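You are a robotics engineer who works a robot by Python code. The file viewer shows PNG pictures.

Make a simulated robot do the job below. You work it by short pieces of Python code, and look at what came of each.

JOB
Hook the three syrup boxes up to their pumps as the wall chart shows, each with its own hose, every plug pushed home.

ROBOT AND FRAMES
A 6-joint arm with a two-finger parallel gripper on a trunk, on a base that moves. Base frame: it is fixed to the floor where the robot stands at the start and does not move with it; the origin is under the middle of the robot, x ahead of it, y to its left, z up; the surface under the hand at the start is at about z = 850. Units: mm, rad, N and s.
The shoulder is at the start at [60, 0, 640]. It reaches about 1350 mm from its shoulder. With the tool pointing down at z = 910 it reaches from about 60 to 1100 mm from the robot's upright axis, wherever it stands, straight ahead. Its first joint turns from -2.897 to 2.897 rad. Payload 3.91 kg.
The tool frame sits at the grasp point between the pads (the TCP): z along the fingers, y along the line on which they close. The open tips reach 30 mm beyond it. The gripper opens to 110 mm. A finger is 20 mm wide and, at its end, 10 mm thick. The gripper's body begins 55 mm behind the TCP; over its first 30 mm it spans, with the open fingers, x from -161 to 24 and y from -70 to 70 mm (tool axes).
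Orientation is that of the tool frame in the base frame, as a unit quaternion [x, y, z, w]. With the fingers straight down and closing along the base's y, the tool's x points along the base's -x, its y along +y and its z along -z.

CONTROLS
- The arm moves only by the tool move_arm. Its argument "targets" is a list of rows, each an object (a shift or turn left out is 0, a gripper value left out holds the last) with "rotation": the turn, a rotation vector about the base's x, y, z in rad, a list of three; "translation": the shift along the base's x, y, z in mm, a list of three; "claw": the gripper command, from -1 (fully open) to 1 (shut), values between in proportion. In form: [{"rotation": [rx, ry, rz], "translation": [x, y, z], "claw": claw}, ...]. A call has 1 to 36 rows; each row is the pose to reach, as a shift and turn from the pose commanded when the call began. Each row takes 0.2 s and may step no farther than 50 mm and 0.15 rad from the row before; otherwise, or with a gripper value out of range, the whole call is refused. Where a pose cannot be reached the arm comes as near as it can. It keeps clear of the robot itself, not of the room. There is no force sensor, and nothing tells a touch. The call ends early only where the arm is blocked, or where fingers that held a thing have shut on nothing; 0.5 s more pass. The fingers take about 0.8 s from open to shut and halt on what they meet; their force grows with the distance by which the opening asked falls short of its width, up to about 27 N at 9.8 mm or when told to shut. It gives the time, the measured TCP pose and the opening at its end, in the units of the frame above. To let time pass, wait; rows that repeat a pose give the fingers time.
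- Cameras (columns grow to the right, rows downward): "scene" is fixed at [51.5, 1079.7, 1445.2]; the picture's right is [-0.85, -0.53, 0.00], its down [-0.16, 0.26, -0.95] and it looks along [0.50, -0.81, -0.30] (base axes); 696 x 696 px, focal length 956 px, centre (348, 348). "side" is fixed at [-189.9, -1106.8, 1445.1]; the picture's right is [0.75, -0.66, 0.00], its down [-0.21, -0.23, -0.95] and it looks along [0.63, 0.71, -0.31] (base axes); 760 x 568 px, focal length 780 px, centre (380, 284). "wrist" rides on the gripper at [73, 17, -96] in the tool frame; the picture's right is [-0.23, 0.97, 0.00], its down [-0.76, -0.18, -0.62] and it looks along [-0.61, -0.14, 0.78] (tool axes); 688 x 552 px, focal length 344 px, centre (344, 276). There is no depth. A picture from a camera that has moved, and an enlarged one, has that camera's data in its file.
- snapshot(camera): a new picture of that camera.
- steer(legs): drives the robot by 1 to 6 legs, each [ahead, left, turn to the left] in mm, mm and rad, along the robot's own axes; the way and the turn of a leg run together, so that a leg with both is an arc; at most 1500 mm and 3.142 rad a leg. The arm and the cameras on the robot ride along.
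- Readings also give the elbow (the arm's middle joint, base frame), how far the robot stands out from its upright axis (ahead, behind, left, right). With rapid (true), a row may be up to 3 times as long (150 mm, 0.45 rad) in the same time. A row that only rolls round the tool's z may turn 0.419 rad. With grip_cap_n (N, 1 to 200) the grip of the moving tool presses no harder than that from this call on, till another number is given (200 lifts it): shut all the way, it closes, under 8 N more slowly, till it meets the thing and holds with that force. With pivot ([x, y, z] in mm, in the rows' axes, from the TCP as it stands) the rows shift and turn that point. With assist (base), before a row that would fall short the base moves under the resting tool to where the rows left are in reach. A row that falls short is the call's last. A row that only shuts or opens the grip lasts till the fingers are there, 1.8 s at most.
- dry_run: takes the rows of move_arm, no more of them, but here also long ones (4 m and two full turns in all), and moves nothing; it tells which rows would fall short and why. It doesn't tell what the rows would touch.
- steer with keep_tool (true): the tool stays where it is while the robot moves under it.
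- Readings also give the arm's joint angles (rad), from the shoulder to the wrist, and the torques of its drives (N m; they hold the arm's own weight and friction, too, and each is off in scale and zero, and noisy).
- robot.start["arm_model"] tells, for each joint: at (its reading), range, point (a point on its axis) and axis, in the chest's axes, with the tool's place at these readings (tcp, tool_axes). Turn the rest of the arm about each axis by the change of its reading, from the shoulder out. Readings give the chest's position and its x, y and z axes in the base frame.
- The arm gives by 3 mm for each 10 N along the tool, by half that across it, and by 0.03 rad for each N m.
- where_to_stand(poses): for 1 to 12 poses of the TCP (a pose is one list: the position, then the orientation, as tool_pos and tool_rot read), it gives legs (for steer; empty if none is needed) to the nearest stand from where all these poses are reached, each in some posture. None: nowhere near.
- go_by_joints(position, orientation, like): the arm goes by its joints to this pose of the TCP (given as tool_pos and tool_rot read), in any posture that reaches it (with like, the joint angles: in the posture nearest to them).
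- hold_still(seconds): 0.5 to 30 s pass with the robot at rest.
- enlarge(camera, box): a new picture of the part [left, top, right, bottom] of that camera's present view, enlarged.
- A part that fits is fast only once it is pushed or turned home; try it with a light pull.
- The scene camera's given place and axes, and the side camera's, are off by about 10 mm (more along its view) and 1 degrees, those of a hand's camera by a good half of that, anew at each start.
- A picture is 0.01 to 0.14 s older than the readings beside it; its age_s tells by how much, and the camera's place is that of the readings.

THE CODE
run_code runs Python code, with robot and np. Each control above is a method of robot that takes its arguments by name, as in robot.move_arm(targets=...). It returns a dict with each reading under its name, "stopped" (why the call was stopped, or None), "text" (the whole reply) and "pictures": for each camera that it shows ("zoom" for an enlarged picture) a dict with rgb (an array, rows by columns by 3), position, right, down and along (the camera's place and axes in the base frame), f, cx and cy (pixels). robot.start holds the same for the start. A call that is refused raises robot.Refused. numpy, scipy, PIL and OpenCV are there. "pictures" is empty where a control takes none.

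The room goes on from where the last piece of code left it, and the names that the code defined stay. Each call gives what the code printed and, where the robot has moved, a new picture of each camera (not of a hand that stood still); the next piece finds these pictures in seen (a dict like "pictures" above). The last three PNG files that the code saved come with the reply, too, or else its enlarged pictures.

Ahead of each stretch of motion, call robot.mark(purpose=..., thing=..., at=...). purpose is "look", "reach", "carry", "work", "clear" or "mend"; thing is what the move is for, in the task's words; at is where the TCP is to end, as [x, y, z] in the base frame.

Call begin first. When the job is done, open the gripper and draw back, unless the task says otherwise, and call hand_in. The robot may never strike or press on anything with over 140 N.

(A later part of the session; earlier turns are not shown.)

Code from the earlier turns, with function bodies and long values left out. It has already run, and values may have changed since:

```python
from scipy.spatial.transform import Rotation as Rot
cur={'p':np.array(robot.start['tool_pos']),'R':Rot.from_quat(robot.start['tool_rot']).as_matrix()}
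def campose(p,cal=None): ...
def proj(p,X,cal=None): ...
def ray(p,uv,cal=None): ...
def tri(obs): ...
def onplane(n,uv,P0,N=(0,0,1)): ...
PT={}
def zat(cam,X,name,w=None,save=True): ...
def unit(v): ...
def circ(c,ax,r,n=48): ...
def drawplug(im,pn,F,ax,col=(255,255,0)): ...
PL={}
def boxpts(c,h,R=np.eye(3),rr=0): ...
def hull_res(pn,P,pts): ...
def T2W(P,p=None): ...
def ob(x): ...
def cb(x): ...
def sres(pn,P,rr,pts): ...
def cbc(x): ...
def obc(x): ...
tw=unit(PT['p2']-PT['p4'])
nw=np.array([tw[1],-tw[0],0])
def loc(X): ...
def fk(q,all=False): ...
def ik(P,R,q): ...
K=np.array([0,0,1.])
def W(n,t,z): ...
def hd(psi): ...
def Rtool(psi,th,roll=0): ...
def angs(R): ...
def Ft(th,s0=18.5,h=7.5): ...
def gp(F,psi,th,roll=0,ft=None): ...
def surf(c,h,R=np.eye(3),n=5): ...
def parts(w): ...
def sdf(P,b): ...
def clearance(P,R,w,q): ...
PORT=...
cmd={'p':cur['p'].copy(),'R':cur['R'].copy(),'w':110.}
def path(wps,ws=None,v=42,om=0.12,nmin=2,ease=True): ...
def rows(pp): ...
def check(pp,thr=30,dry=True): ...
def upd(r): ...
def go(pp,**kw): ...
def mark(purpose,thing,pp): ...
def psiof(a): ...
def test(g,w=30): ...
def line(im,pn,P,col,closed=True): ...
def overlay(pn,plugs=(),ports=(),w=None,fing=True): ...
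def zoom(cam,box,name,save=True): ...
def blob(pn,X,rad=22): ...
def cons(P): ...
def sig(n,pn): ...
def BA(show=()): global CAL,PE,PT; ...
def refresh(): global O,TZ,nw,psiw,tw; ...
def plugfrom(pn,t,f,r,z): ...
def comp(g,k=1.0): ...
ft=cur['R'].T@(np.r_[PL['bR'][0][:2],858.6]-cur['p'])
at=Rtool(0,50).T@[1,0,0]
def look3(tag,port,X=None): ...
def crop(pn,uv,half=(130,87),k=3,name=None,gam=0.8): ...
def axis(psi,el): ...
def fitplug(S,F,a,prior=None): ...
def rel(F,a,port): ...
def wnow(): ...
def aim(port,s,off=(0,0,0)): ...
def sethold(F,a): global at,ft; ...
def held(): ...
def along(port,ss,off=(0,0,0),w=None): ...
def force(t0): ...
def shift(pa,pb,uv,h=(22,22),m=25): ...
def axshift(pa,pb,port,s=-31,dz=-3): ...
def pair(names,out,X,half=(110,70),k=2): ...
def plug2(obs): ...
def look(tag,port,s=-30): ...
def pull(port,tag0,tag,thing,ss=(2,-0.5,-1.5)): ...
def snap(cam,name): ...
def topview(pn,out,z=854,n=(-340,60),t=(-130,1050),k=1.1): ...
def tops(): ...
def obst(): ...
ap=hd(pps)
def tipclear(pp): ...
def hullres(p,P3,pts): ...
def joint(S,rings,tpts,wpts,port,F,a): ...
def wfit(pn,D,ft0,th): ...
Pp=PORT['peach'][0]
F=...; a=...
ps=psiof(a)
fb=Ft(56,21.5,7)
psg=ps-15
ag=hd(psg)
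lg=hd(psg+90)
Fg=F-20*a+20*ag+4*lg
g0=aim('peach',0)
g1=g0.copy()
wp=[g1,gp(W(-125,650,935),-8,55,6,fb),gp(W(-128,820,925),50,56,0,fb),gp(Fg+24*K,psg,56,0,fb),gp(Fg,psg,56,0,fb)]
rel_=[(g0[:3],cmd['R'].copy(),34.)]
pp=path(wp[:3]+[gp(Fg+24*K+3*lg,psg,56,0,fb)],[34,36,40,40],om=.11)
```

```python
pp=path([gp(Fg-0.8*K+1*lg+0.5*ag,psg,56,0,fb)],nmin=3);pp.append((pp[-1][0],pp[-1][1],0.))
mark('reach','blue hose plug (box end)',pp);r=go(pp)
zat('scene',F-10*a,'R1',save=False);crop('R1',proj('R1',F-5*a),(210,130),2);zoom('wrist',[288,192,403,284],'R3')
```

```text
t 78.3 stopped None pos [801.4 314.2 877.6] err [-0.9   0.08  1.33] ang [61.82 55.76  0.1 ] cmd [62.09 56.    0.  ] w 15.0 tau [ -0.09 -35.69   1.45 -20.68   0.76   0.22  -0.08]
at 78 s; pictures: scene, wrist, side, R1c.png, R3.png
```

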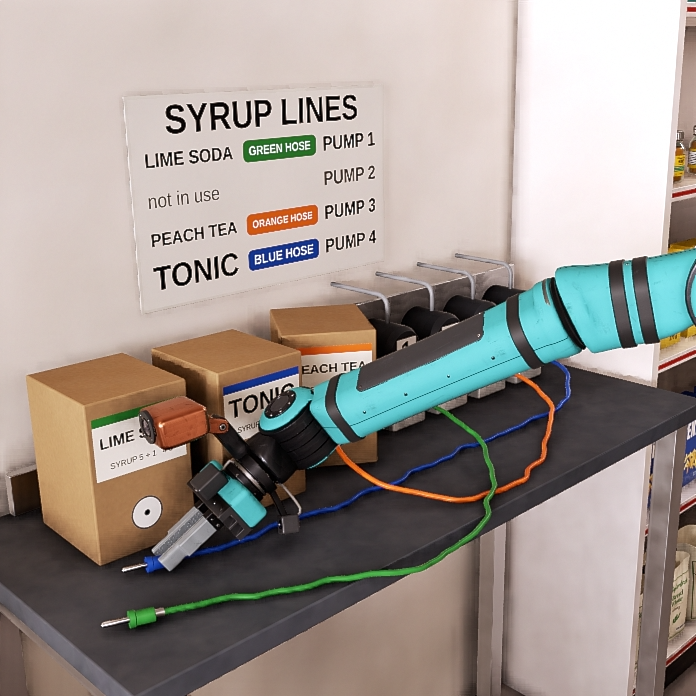

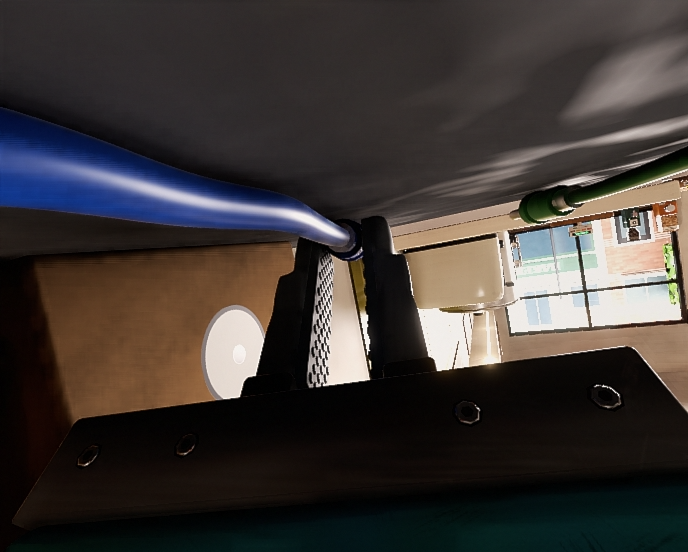

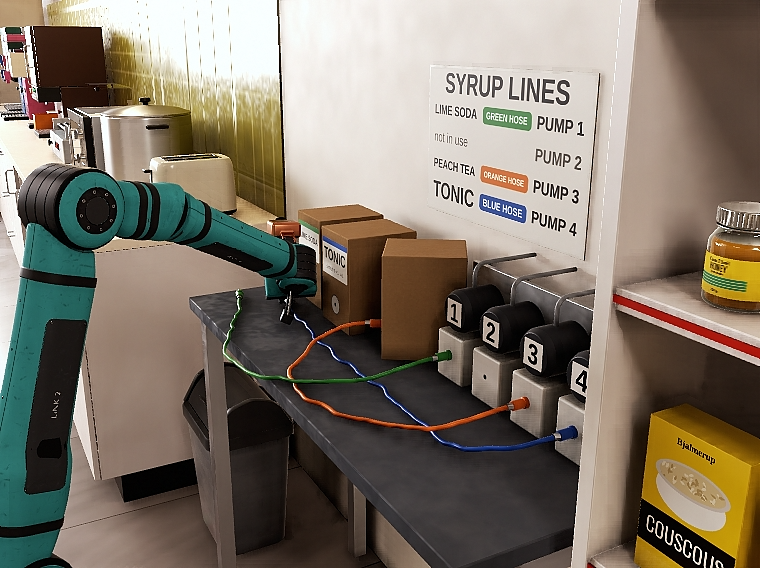

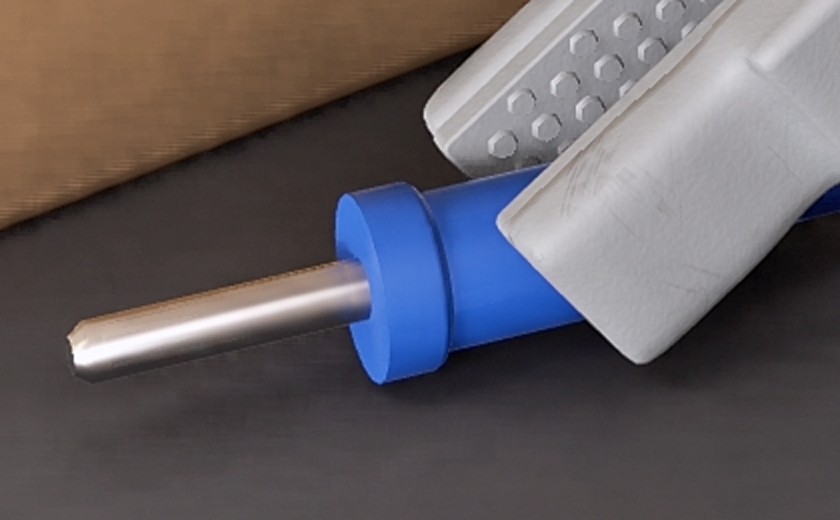

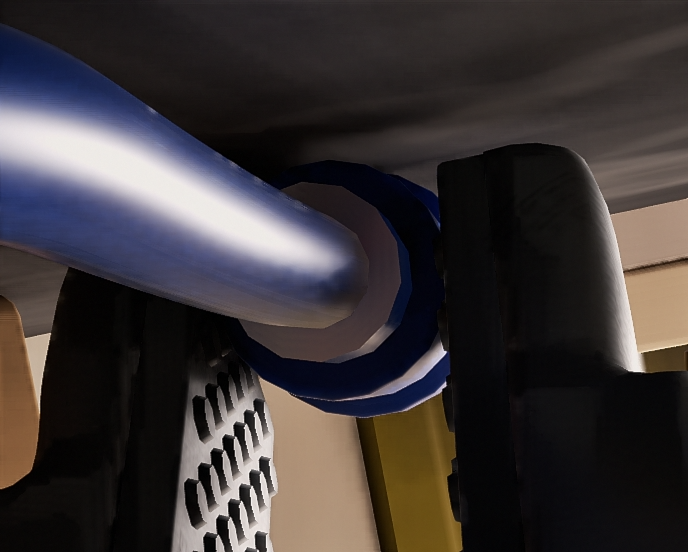

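```python
S={'R1c':{'pin':[(82,320),(210,290),(345,260),(95,382),(220,353),(355,322)],28.5:(71,355),'ff':[(335,230),(347,194),(378,255),(390,340),(380,384),(351,330)],'fl':[(405,182),(448,310),(435,372)],'bo':[(430,190),(540,165),(455,350),(575,322)]},
'R3':dict(fr=[(243,326),(282,357),(340,358),(388,320),(401,265),(365,200),(305,182)],bo=[(330,160),(400,188),(250,368)],fl=[(395,175),(435,196),(370,416),(315,405),(440,392)])}
Fm,am=fitplug(S,Fg,ag);print(cur['R'].T@(Fm-cur['p']),100*cur['R'].T@am);sethold(Fm,am);print(ft,100*at,fb)
def pgp(F,psi,roll=0):
    R=Rtool(psi,55,roll);R=Rot.align_vectors([hd(psi)],[R@at])[0].as_matrix()@R
    return np.r_[F-R@ft,angs(R)]
Pt,pts_=PORT['tonic'];atn=hd(pts_)
print(pgp(Pt,pts_));test(pgp(Pt,pts_))
pp=path([pgp(Fm+36*K-6*tw-8*nw,psiof(am)-5),pgp(W(-108,800,908),20),pgp(W(-112,715,903),-9),pgp(Pt-38*atn-0.8*K,pts_)],om=.11)
check(pp,dry=False);print(tipclear(pp))
```

```text
fit [820.76 351.4  859.4   59.52   1.57] sd [0.12 0.14 0.09 0.27 0.17] rms 1.45 max 3.0
[-8.55  0.46 44.9 ] [-58.48  -4.01  81.02]
[-9.27  1.14 43.91] [-58.12  -4.48  81.25] [-7.83  0.   43.91]
[761.19 144.76 917.75 -11.81  54.43   0.01]
 q [-0.32  0.01  0.    2.01 -1.08  0.48  1.35] [(('orange', 'tonic'), np.float64(9.5)), (('fing', 'tonic'), np.float64(9.7))]
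14 rows; q end [-0.36 -0.04  0.    2.06 -1.1   0.51  1.39] max dq [0.02 0.05 0.   0.04 0.49 0.1  0.55]
[(('body', 'lime'), np.float64(15.6), 0), (('body', 'tonic'), np.float64(16.3), 0), (('fing', 'table'), np.float64(18.9), 0), (('orange', 'lime'), np.float64(24.2), 0), (('cam', 'table'), np.float64(26.6), 0)]
{'lime': 36, 'tonic': 10, 'peach': 128}
at 78 s; pictures: none, as the robot has not moved
```

```python
mark('carry','blue hose plug to the tonic box',pp);r=go(pp)
look('X','tonic',-32)
```

```text
t 82.0 stopped None pos [724.9 155.  916.5] err [ 0.52  0.8  -0.45] ang [-11.92  54.48  -0.07] cmd [-11.81  54.43   0.01] w 14.7 tau [  0.06 -21.85   1.37 -21.2   -0.58   0.01  -0.13]
at 82 s; pictures: scene, wrist, side, X3.png, X1c.png, X2c.png
```

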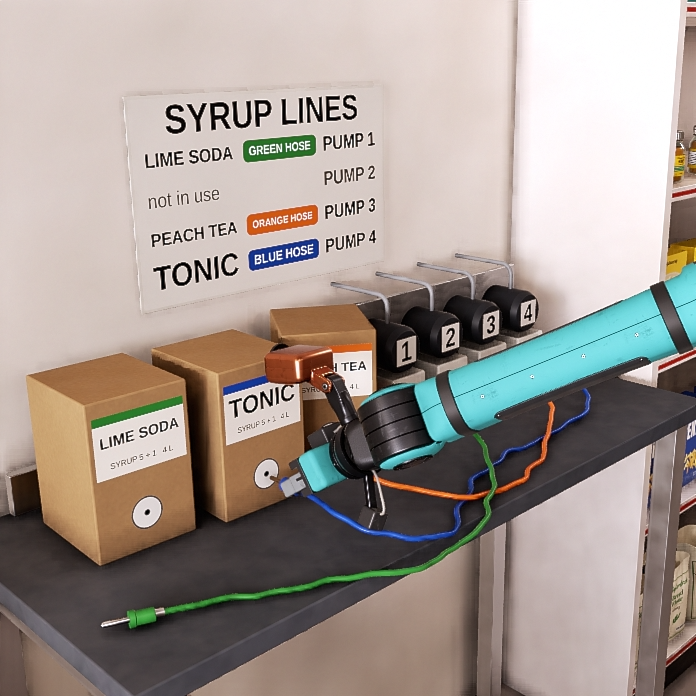

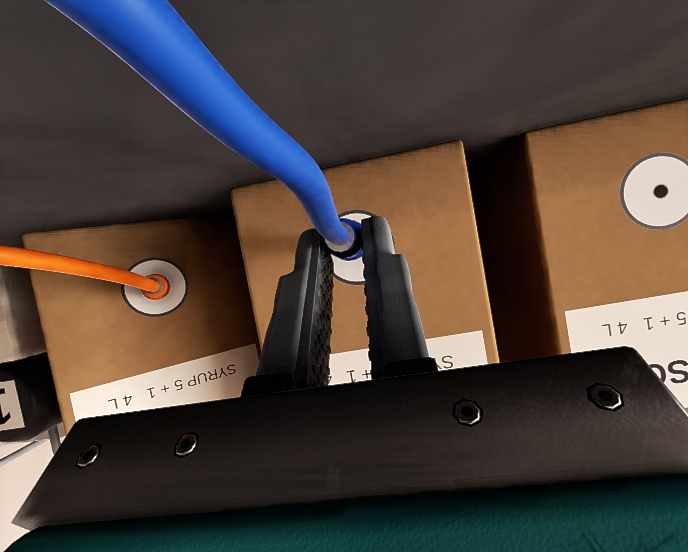

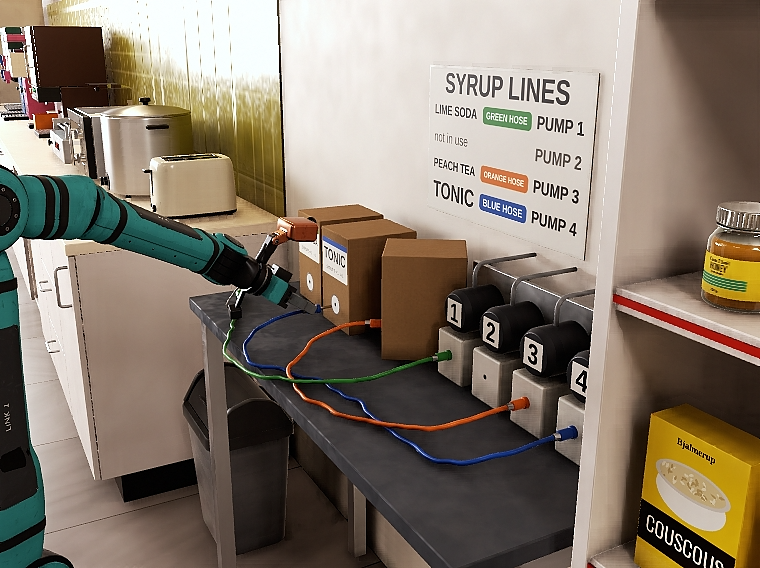

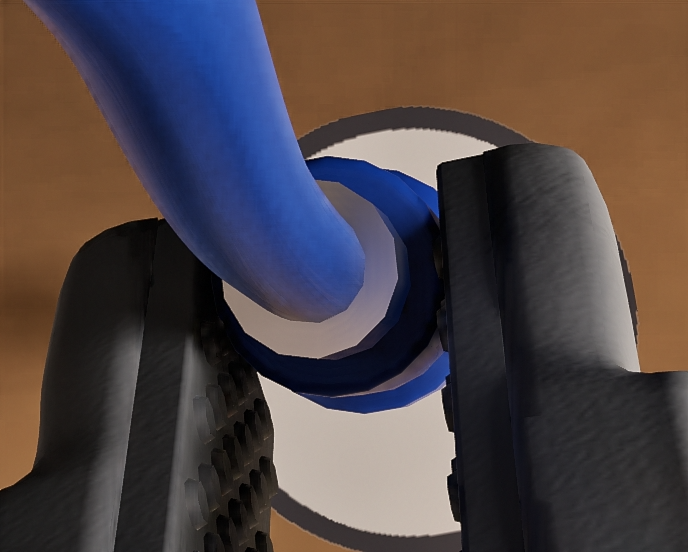

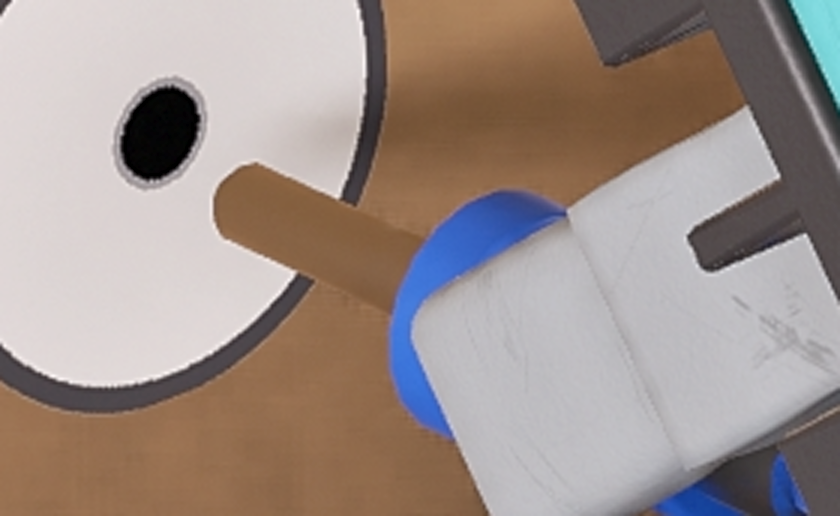

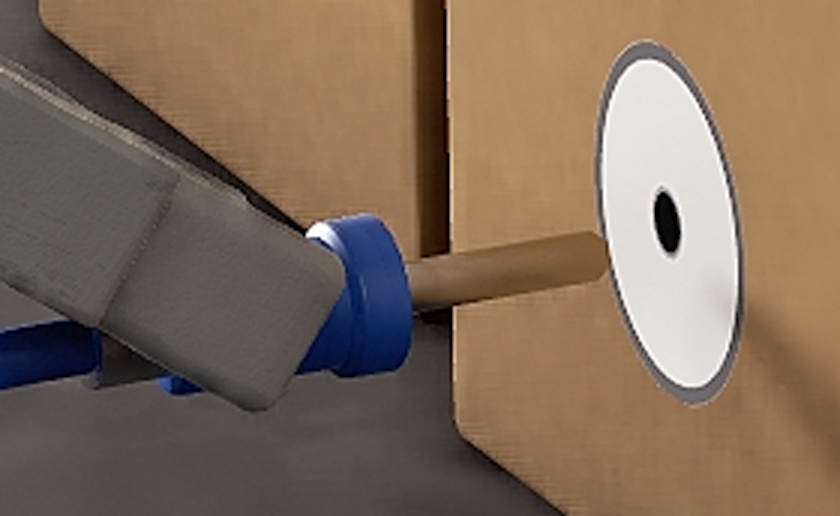

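```python
print(proj('X1c',Pt),proj('X2c',Pt),tri([('X1c',(160,133)),('X2c',(668,222))]),Pt)
S={'X1c':dict(pin=[(258,162),(340,199),(422,238),(228,239),(300,274),(388,314),(213,205)],fl=[(505,190),(440,226),(400,288),(389,360),(415,418),(445,435)]),
'X2c':dict(pin=[(415,261),(500,246),(590,231),(418,312),(500,297),(595,281),(608,255)],fl=[(365,213),(398,245),(413,315),(395,370),(345,377)],bo=[(178,395),(300,374)],fe=[(93,389),(155,379)])}
Fm,am=fitplug(S,*held());rel(Fm,am,'tonic')
S['X3']=dict(fr=[(223,285),(240,325),(280,354),(335,355),(385,317),(398,262),(365,198),(325,181)],bo=[(330,156),(400,185),(250,367)],fl=[(400,173),(437,191),(370,413),(315,401),(440,388)])
F2,a2,Pn=joint(S,{'X3':[(310,132),(420,106),(520,135),(620,245),(637,320),(280,516),(340,546)],'X1c':[(386,60),(358,207),(100,413),(240,360),(0,378)],'X2c':[(647,39),(595,160),(746,290),(693,406)]},[],[],'tonic',Fm,am);rel(F2-(Pn-Pt),a2,'tonic')
```

```text
[156.89 131.97] [665.41 219.63] [801.71 137.05 899.52] [801.66 137.47 899.75]
fit [765.07 145.62 896.83 -12.96   0.57] sd [0.09 0.09 0.05 0.28 0.15] rms 0.94 max 2.5
vs tonic tip (fwd,left,up) [-8.98 -0.48 -2.63] flange [-37.47  -1.19  -2.91] yaw 1.42 elev 0.57 | in tool [-7.96 -0.86 44.99] [-0.5889, -0.0181, 0.808]
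tool err [-0.03 -1.68  0.85 -0.1  -0.29 -0.03] port shift [ 0.21 -0.59 -0.26] ring 22.091432880674613 rms 0.89 max 2.5 sd [0.08 0.08 0.05 0.23 0.15]
vs tonic tip (fwd,left,up) [-9.34  0.06 -2.42] flange [-37.83  -0.68  -2.64] yaw 1.49 elev 0.45 | in tool [-7.98 -0.34 44.56] [-0.5872, -0.017, 0.8092]
at 82 s; pictures: none, as the robot has not moved
```

```python
PORT['tonic']=(Pn,pts_);Pt=Pn;sethold(F2,a2);t0=cur['tau'].copy()
zat('side',Pt-15*atn,'V2',save=False);zat('scene',Pt-15*atn,'V1',save=False)
pp=along('tonic',[-35.5,-32.5,-30,-27,-22,-16,-10,-5,-1,2,4,5.5])
mark('work','blue hose plug into the tonic box',pp)
r=go(pp);print('force',force(t0))
look('M','tonic',-15);print('box',shift('V2','M2',proj('V2',PT['tFRB'])),shift('V2','M2',proj('V2',PT['tLbr'])))
```

```text
t 84.7 stopped None pos [763.2 146.9 919.8] err [-3.71  1.79 -0.11] ang [-13.36  53.38   0.03] cmd [-13.3   53.98   0.03] w 14.7 tau [  5.04 -25.31   1.12 -28.52  -2.09  -0.65  -0.07]
force [10.47 -2.42  7.16]
box (array([0., 0.]), 0.99) (array([0., 0.]), 0.99)
at 85 s; pictures: scene, wrist, side, M3.png, M1c.png, M2c.png
```

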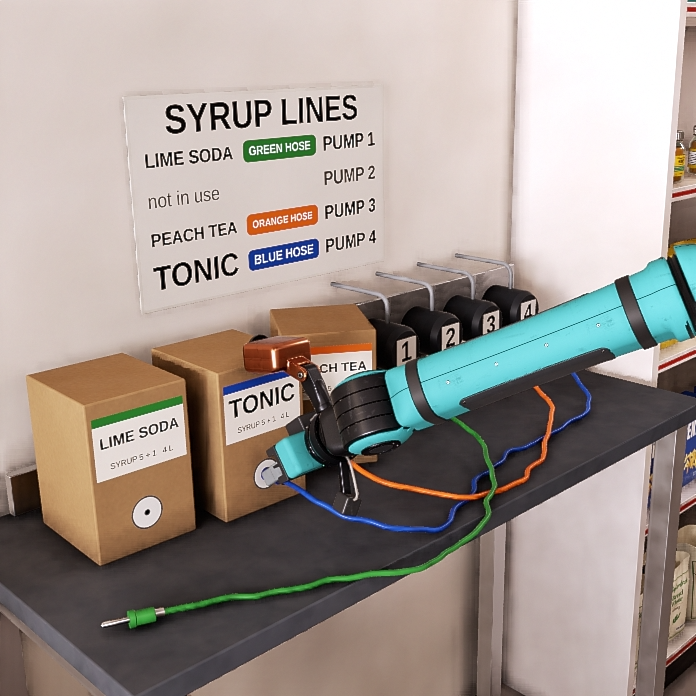

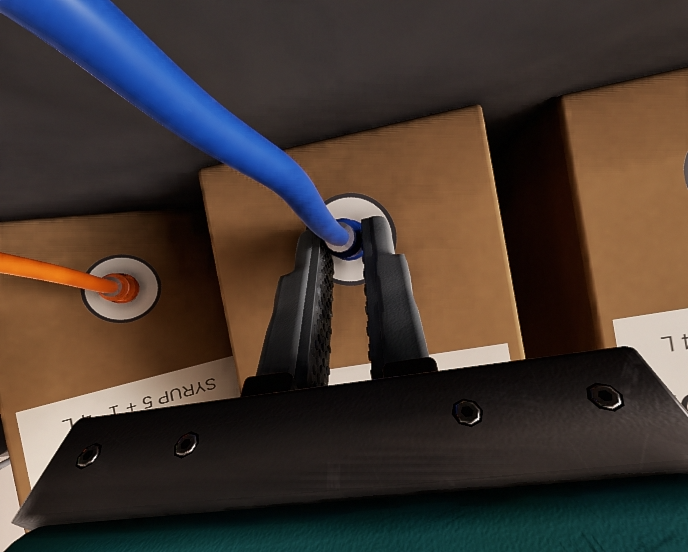

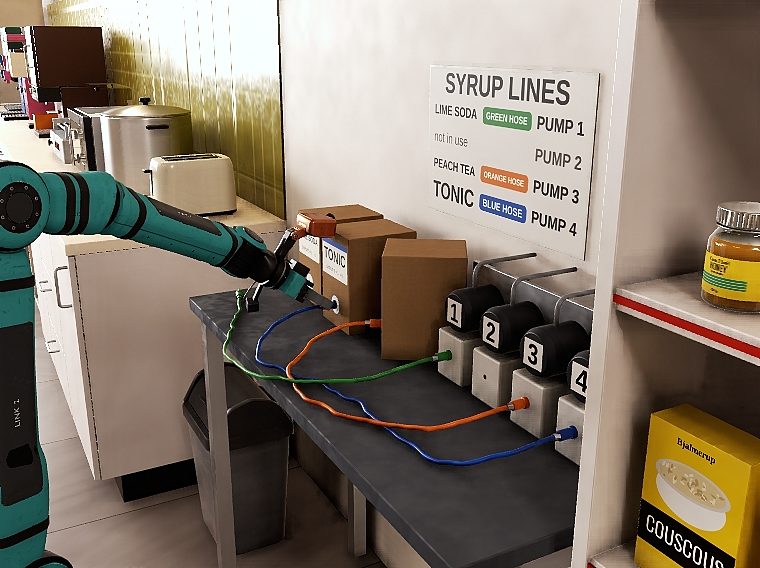

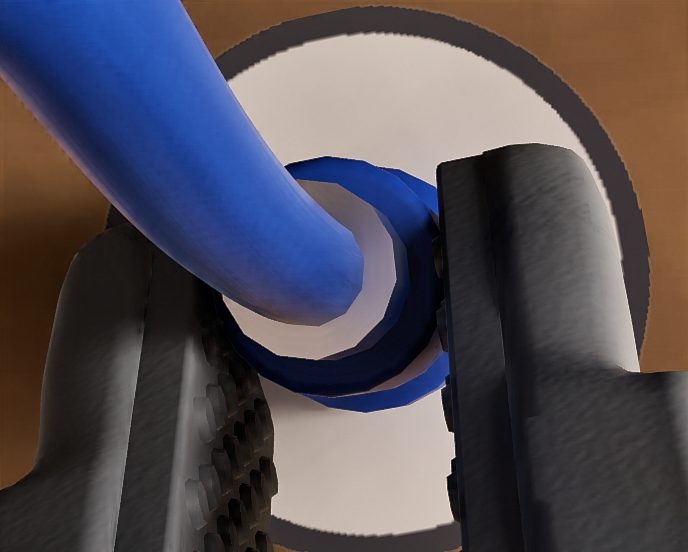

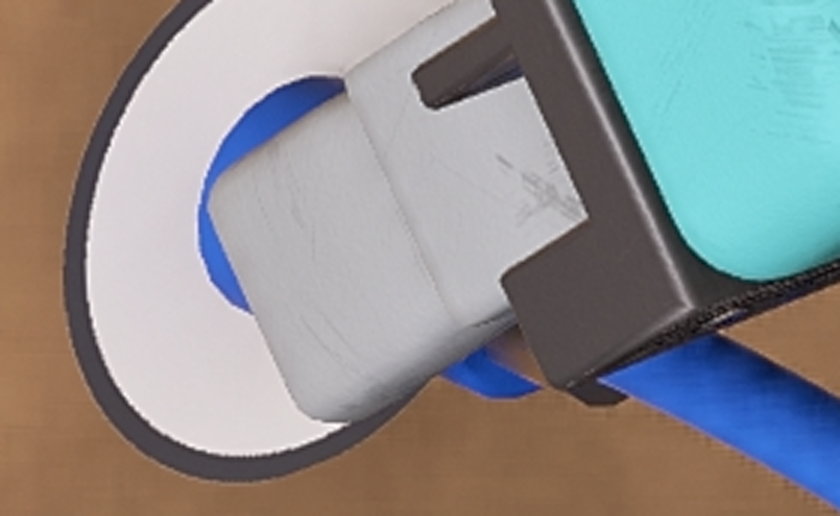

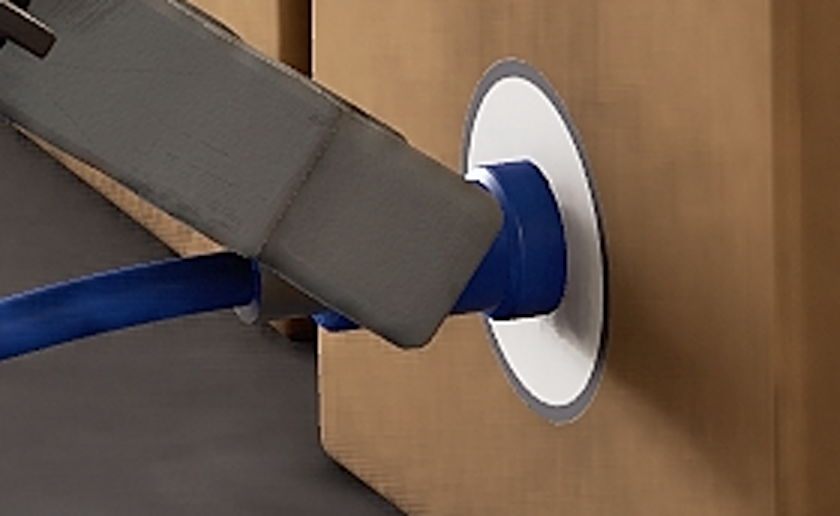

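```python
S={'M1c':dict(fl=[(315,75),(250,110),(210,170),(197,235),(222,295),(250,313)],bo=[(445,377),(500,398)]),
'M2c':dict(fl=[(522,158),(553,190),(568,260),(549,313),(500,320)],bo=[(335,331),(460,313)],fe=[(250,323),(305,316)])}
Fm,am=fitplug(S,*held());rel(Fm,am,'tonic')
if (Fm-Pt)@atn>-0.1:
    pull('tonic','M','N','light pull on blue plug in the tonic box',(2,-0.5,-2))
zoom('scene',[85,560,201,676],'J1');tops()
```

```text
fit [801.83 137.09 899.97 -13.67  -0.94] sd [0.11 0.16 0.09 0.62 0.28] rms 0.45 max 1.0
vs tonic tip (fwd,left,up) [28.41  0.55  0.01] flange [-0.09  0.2   0.48] yaw 0.7 elev -0.94 | in tool [-7.85 -0.63 43.81] [-0.5831, -0.0055, 0.8124]
t 85.4 stopped None pos [763.  146.7 919.3] err [ 3.35 -0.27 -0.61] ang [-13.19  53.84   0.13] cmd [-13.3   53.98   0.03] w 14.7 tau [ -0.82 -29.5    1.22 -20.56  -0.53   0.49   0.01]
force [-12.76  -4.11   5.55]
(-0.28, 0.86) (-0.06, 0.96)
at 85 s; pictures: scene, wrist, side, cmp.png, J1.png, top.png
```

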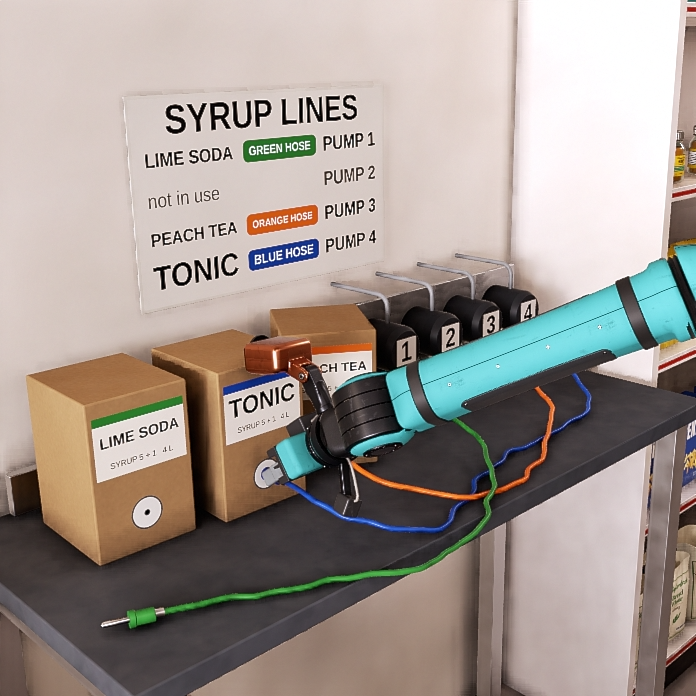

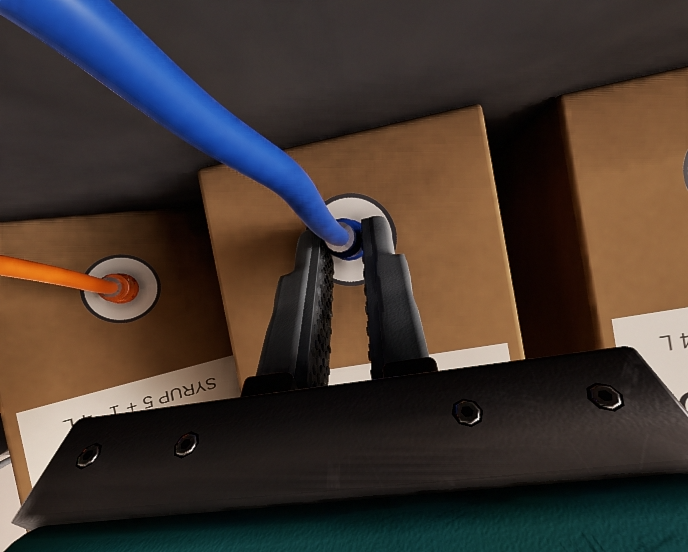

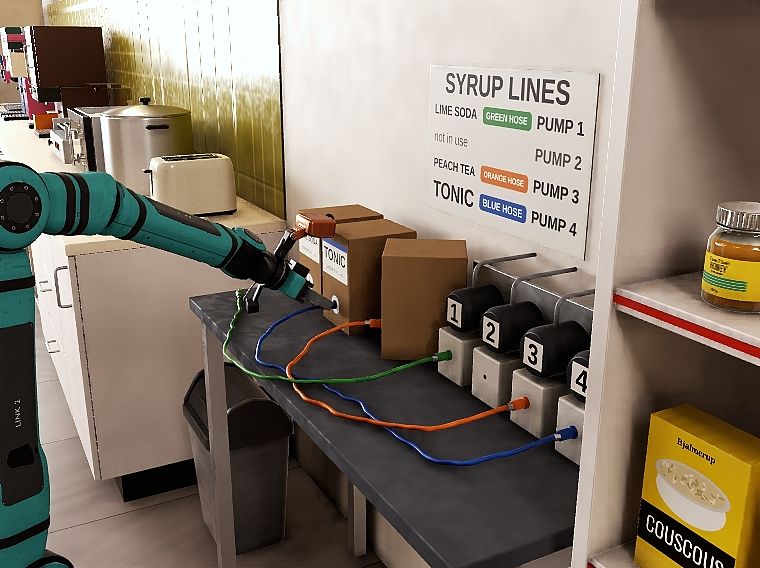

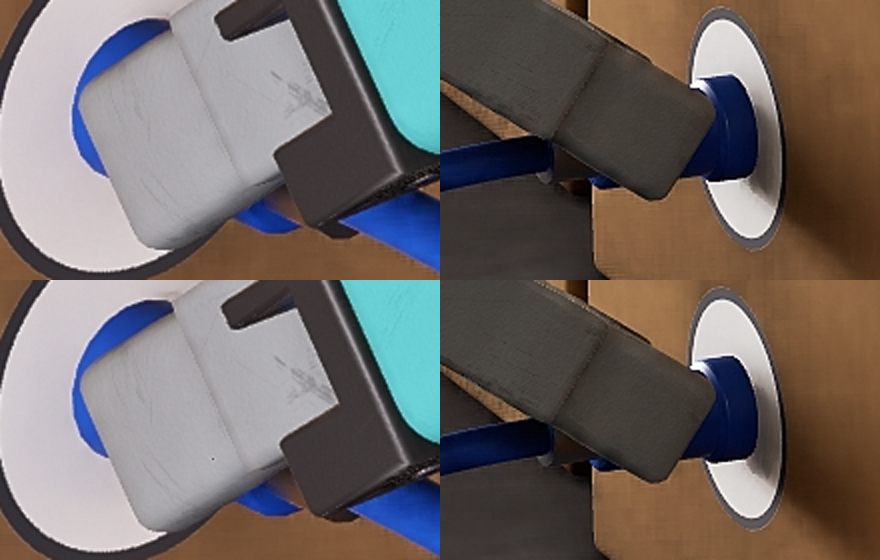

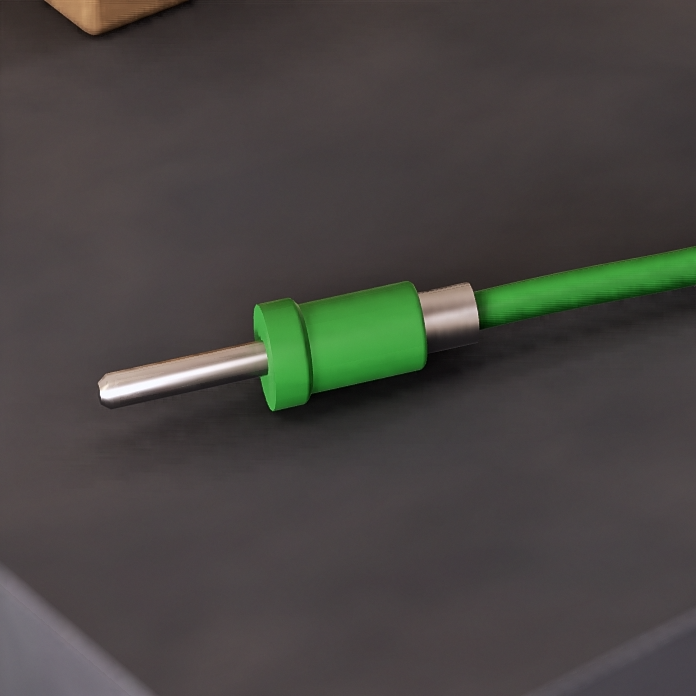

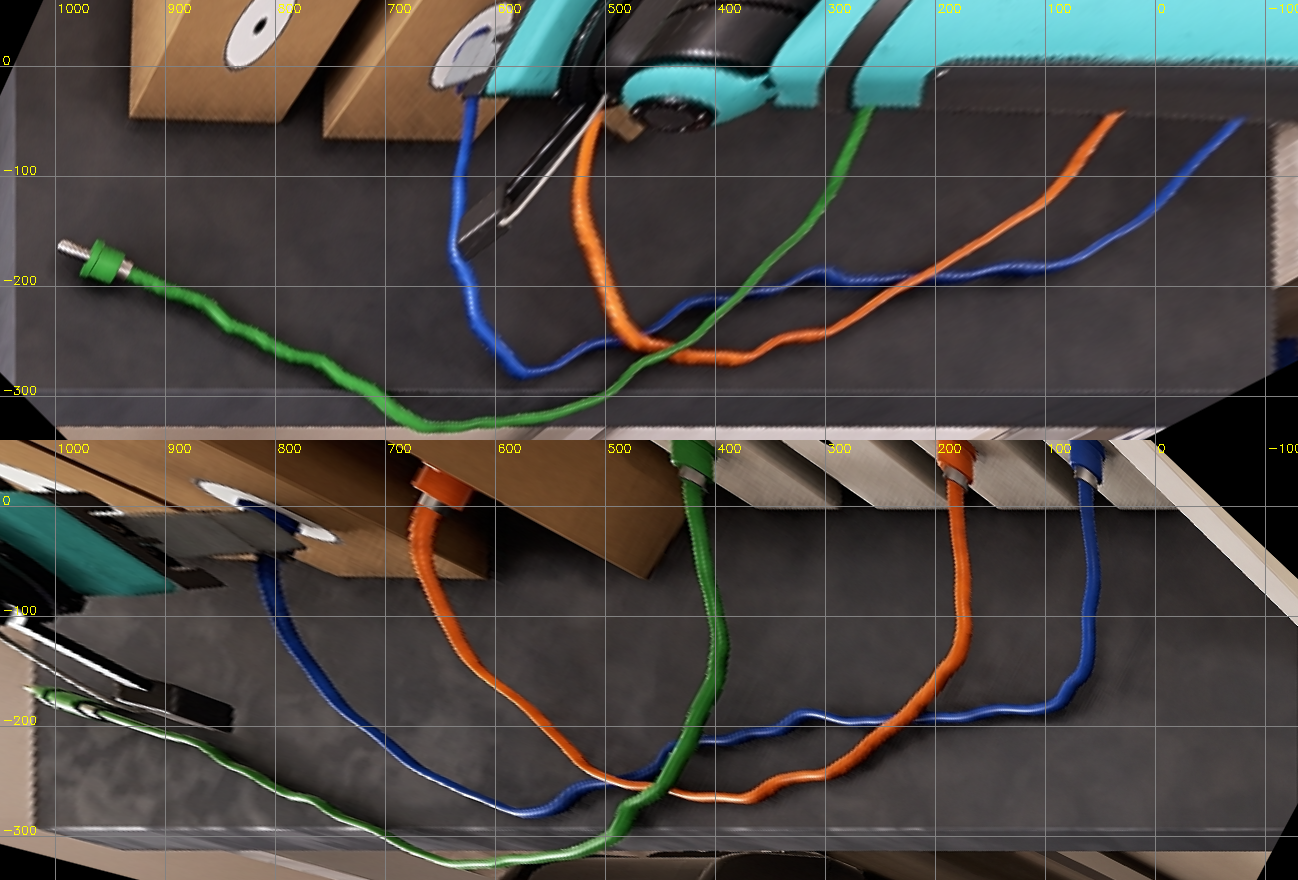

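```python
S={'J1':{'pin':[(108,374),(185,358),(258,342),(115,409),(190,393),(266,376),(98,385)],'ff':[(253,325),(258,305),(276,380),(275,411)],'fl':[(290,298),(306,403),(310,370)],'bo':[(310,302),(405,282),(320,391),(420,370),(428,350)],'fe':[(430,290),(468,282),(440,351),(475,343),(479,320)]}}
F,a=fitplug(S,*plugfrom('J1',(99,393),(265,358),(474,312),859.5),lambda F,a:[(F[2]-859.5)/.1,(a[2]-.027)/.002])
PL['gL']=(F,a);ps=psiof(a);print(loc(F),ps)
zat('side',F,'J2',save=False);overlay('J2',[PL['gL']],[],fing=False)
fb=Ft(55.3,22.5,7);Fg=F.copy();Fg[2]=858.4
g0=aim('tonic',1.0,-0.8*K);g1=g0.copy();g1[:3]+=30*K-24*atn
wp=[g1,gp(W(-140,830,925),22,55,0,fb),gp(Fg+26*K-3*a,ps,55.3,0,fb),gp(Fg,ps,55.3,0,fb)]
check(path(wp,[36,36,36,36],om=.11))
g=wp[-1];C=g[:3]+parts(30)['cam']@Rtool(*g[3:]).T;print(loc(C).min(0),loc(C).max(0),loc(C[C[:,2].argmin()]))
```

```text
fit [753.3  447.29 859.53  56.87   1.56] sd [0.15 0.14 0.1  0.31 0.11] rms 1.35 max 4.7
[-181.56  973.95  859.53] 56.87159457163186
15 rows; q end [-0.44  0.16  0.    1.92  1.22  0.48 -1.52] max dq [0.03 0.04 0.   0.02 0.39 0.07 0.44]
[(('fing', 'table'), np.float64(1.5), 14), (('cam', 'table'), np.float64(8.9), 14), (('fing', 'tonic'), np.float64(22.3), 0), (('orange', 'tonic'), np.float64(23.7), 0)]
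every row is in reach
[-276.52  795.17  858.82] [-240.38  831.39  889.1 ] [-255.59  798.47  858.82]
at 85 s; pictures: scene, wrist, side, ov_J2.png
```

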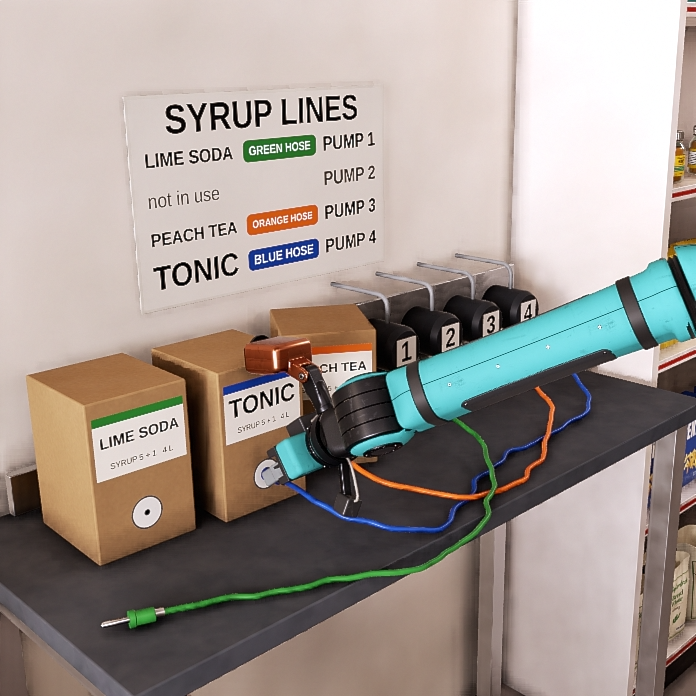

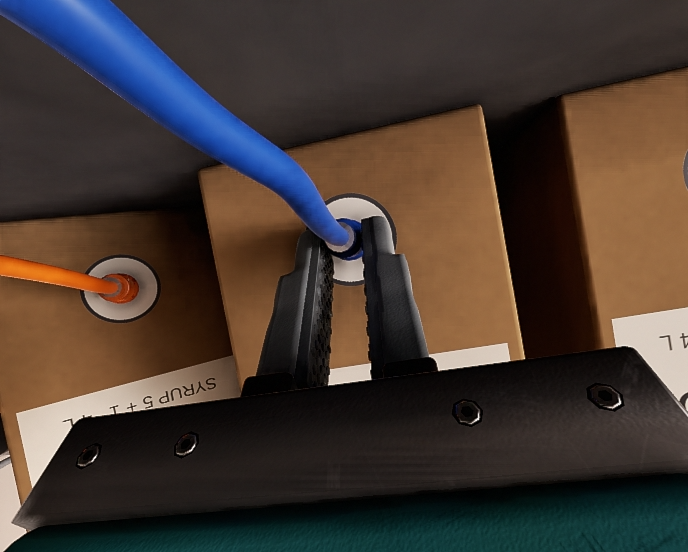

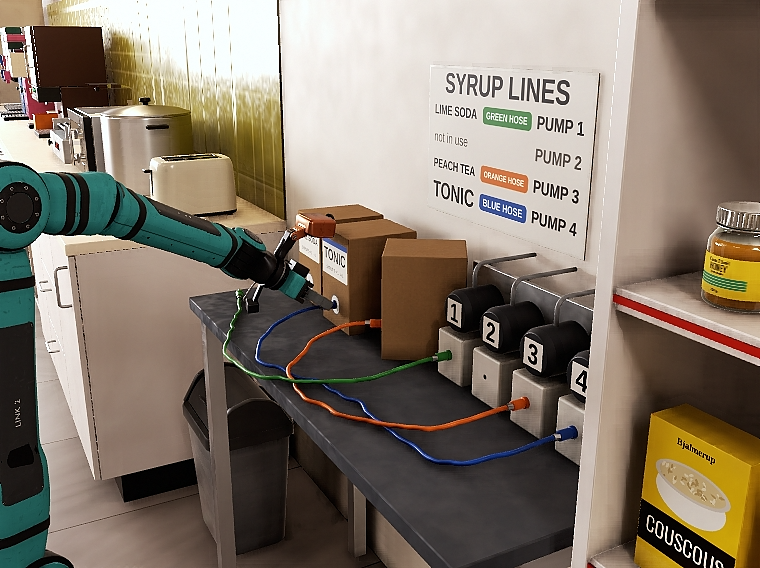

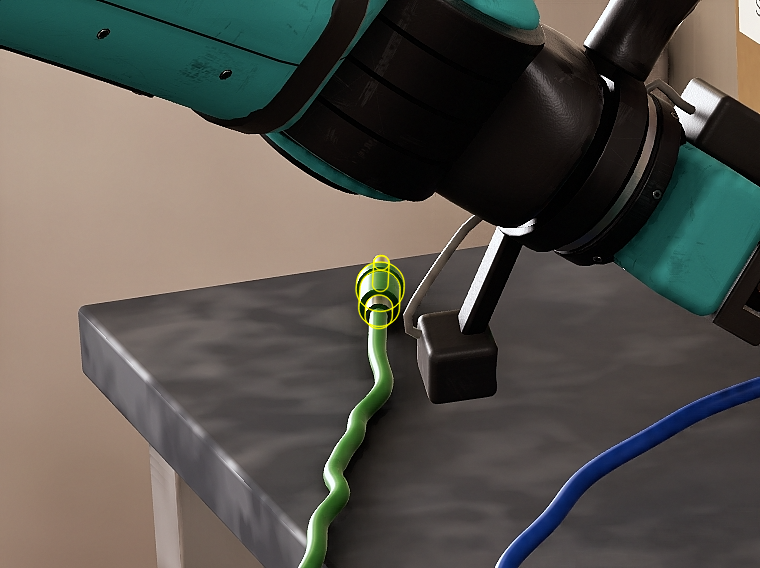

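```python
psg=ps-9;ag=hd(psg);fb=Ft(56,21.5,7);Fg=F-20*a+20*ag;Fg[2]=858.4
rel_=[(g0[:3],cmd['R'].copy(),36.)]
mark('clear','blue hose plug in the tonic box',rel_);r=go(rel_)
wp=[g1,gp(W(-140,830,925),18,55,0,fb),gp(Fg+26*K-3*ag,psg,56,0,fb),gp(Fg,psg,56,0,fb)]
pp=path(wp,[36,36,36,36],om=.11);pp.append((pp[-1][0],pp[-1][1],0.));check(pp,dry=False)
mark('reach','green hose plug (box end)',pp);r=go(pp)
zat('scene',F-10*a,'R1',save=False);crop('R1',proj('R1',F-2*a),(210,130),2);zoom('wrist',[288,192,403,284],'R3')
```

```text
t 86.4 stopped None pos [761.7 146.5 919.9] err [-0.86  0.27  0.79] ang [-13.19  53.84   0.13] cmd [-13.3   53.98   0.03] w 35.9 tau [  0.36 -25.08   1.38 -21.67  -0.77  -0.19   0.01]
15 rows; q end [-0.48  0.14  0.    1.95  1.23  0.31 -1.42] max dq [0.03 0.04 0.   0.02 0.39 0.07 0.44]
[(('fing', 'table'), np.float64(1.5), 13), (('cam', 'table'), np.float64(6.9), 13), (('fing', 'tonic'), np.float64(19.5), 0), (('orange', 'tonic'), np.float64(20.6), 0)]
t 90.1 stopped None pos [728.1 416.6 876.5] err [-0.33  1.46  0.03] ang [47.88 56.02  0.06] cmd [47.87 56.    0.  ] w 14.5 tau [ -0.19 -31.01   1.07 -20.02   0.39  -0.1   -0.06]
at 90 s; pictures: scene, wrist, side, R1c.png, R3.png
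```

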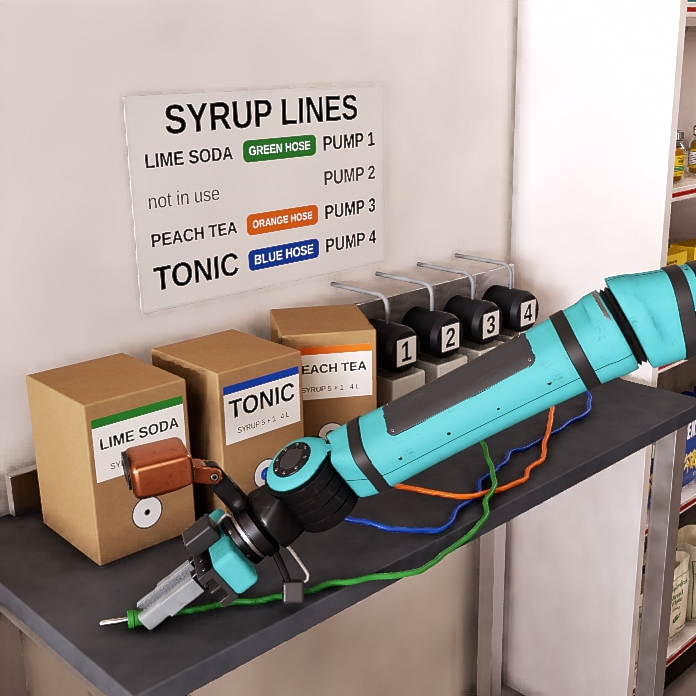

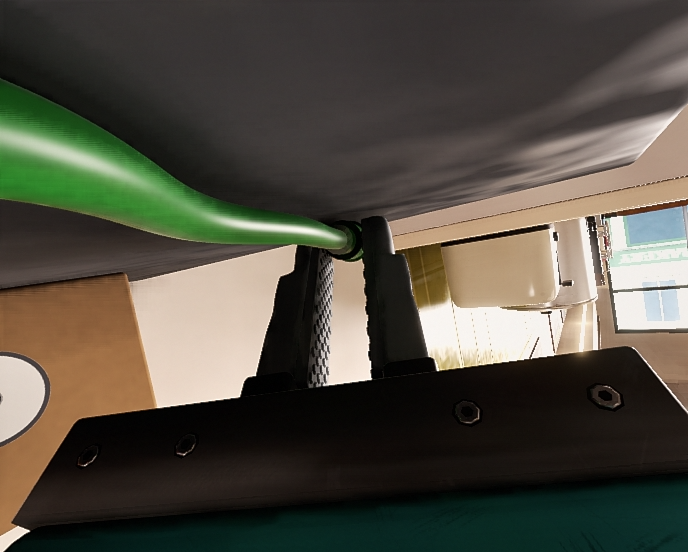

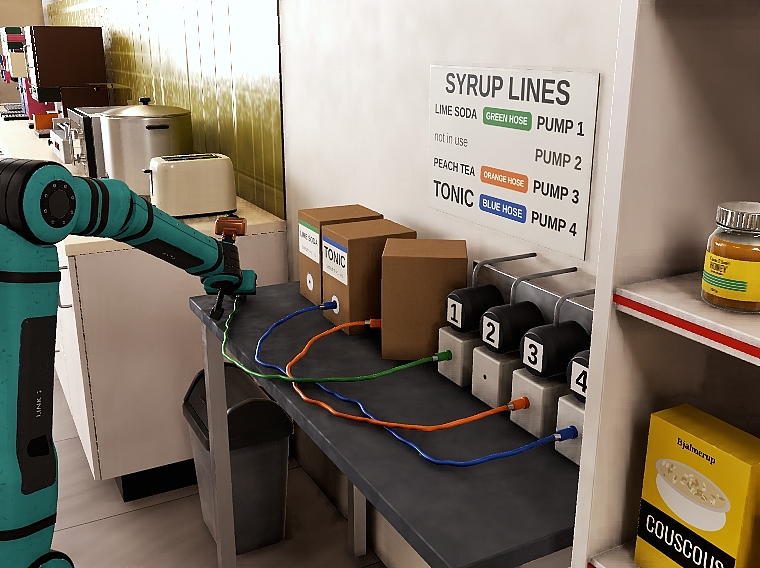

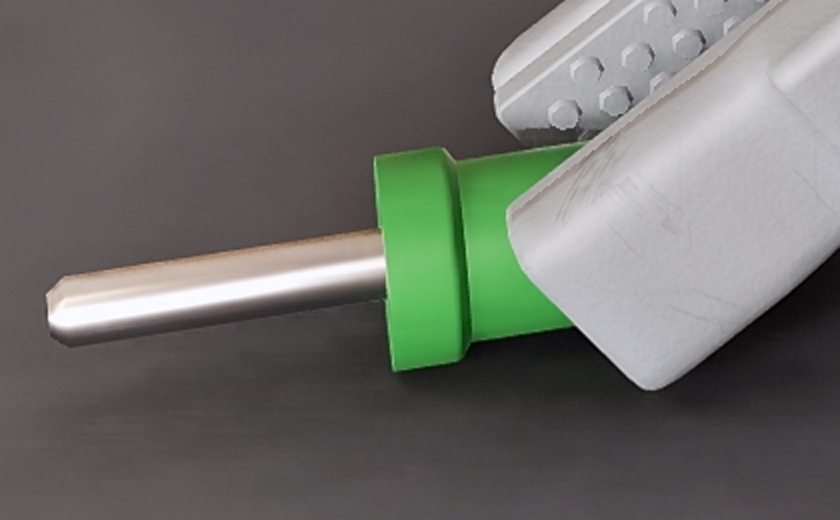

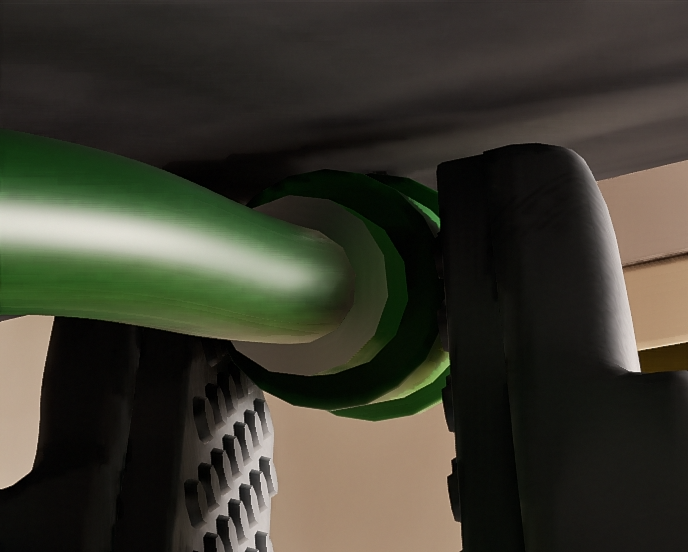

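```python
S={'R1c':{'pin':[(66,276),(220,253),(375,229),(75,347),(230,323),(380,300),(47,300)],'fl':[(374,157),(440,147),(393,371),(455,362),(387,310),(470,310)],'bo':[(465,160),(570,144),(480,341),(565,327)]},
'R3':dict(fr=[(236,347),(268,371),(325,373),(373,336),(388,285),(355,215),(295,196)],bo=[(325,169),(395,194),(260,387)],fl=[(400,176),(435,193),(375,421),(340,414),(438,400)])}
Fm,am=fitplug(S,Fg,ag);sethold(Fm,am);print(ft,100*at,fb);ft[1]=0
Pl,pls=PORT['lime'];al=hd(pls)
print(pgp(Pl,pls));test(pgp(Pl,pls))
pp=path([pgp(Fm+38*K-6*tw+5*nw,psiof(am)-5),pgp(W(-122,895,906),5),pgp(Pl-38*al+0.5*K,pls)],om=.11)
check(pp,dry=False);tc=tipclear(pp);print(tc)
assert tc['lime']>=8 and np.linalg.norm(ft-fb)<3
mark('carry','green hose plug to the lime soda box',pp);r=go(pp)
look('X','lime',-32)
```

```text
fit [755.02 447.73 859.68  50.13   0.54] sd [0.17 0.15 0.12 0.33 0.21] rms 2.07 max 5.1
[-9.57  2.14 44.21] [-56.65   3.95  82.31] [-7.83  0.   43.91]
[819.71 318.39 917.04 -17.57  55.46   0.01]
 q [-0.55  0.23  0.    1.74 -1.11  0.77  1.55] [(('fing', 'lime'), np.float64(10.5)), (('orange', 'lime'), np.float64(12.7))]
13 rows; q end [-0.59  0.19  0.    1.8  -1.12  0.8   1.59] max dq [0.02 0.03 0.   0.03 0.56 0.09 0.61]
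[(('fing', 'table'), np.float64(19.3), 0), (('cam', 'table'), np.float64(25.4), 0)]
{'lime': 9, 'tonic': 108, 'peach': 282}
t 93.5 stopped None pos [784.5 329.6 918.4] err [1.45 1.18 0.86] ang [-17.5   55.35   0.08] cmd [-17.57  55.46   0.01] w 14.8 tau [  0.47 -35.31   1.38 -21.72  -1.14   0.14   0.01]
at 94 s; pictures: scene, wrist, side, X3.png, X1c.png, X2c.png
```

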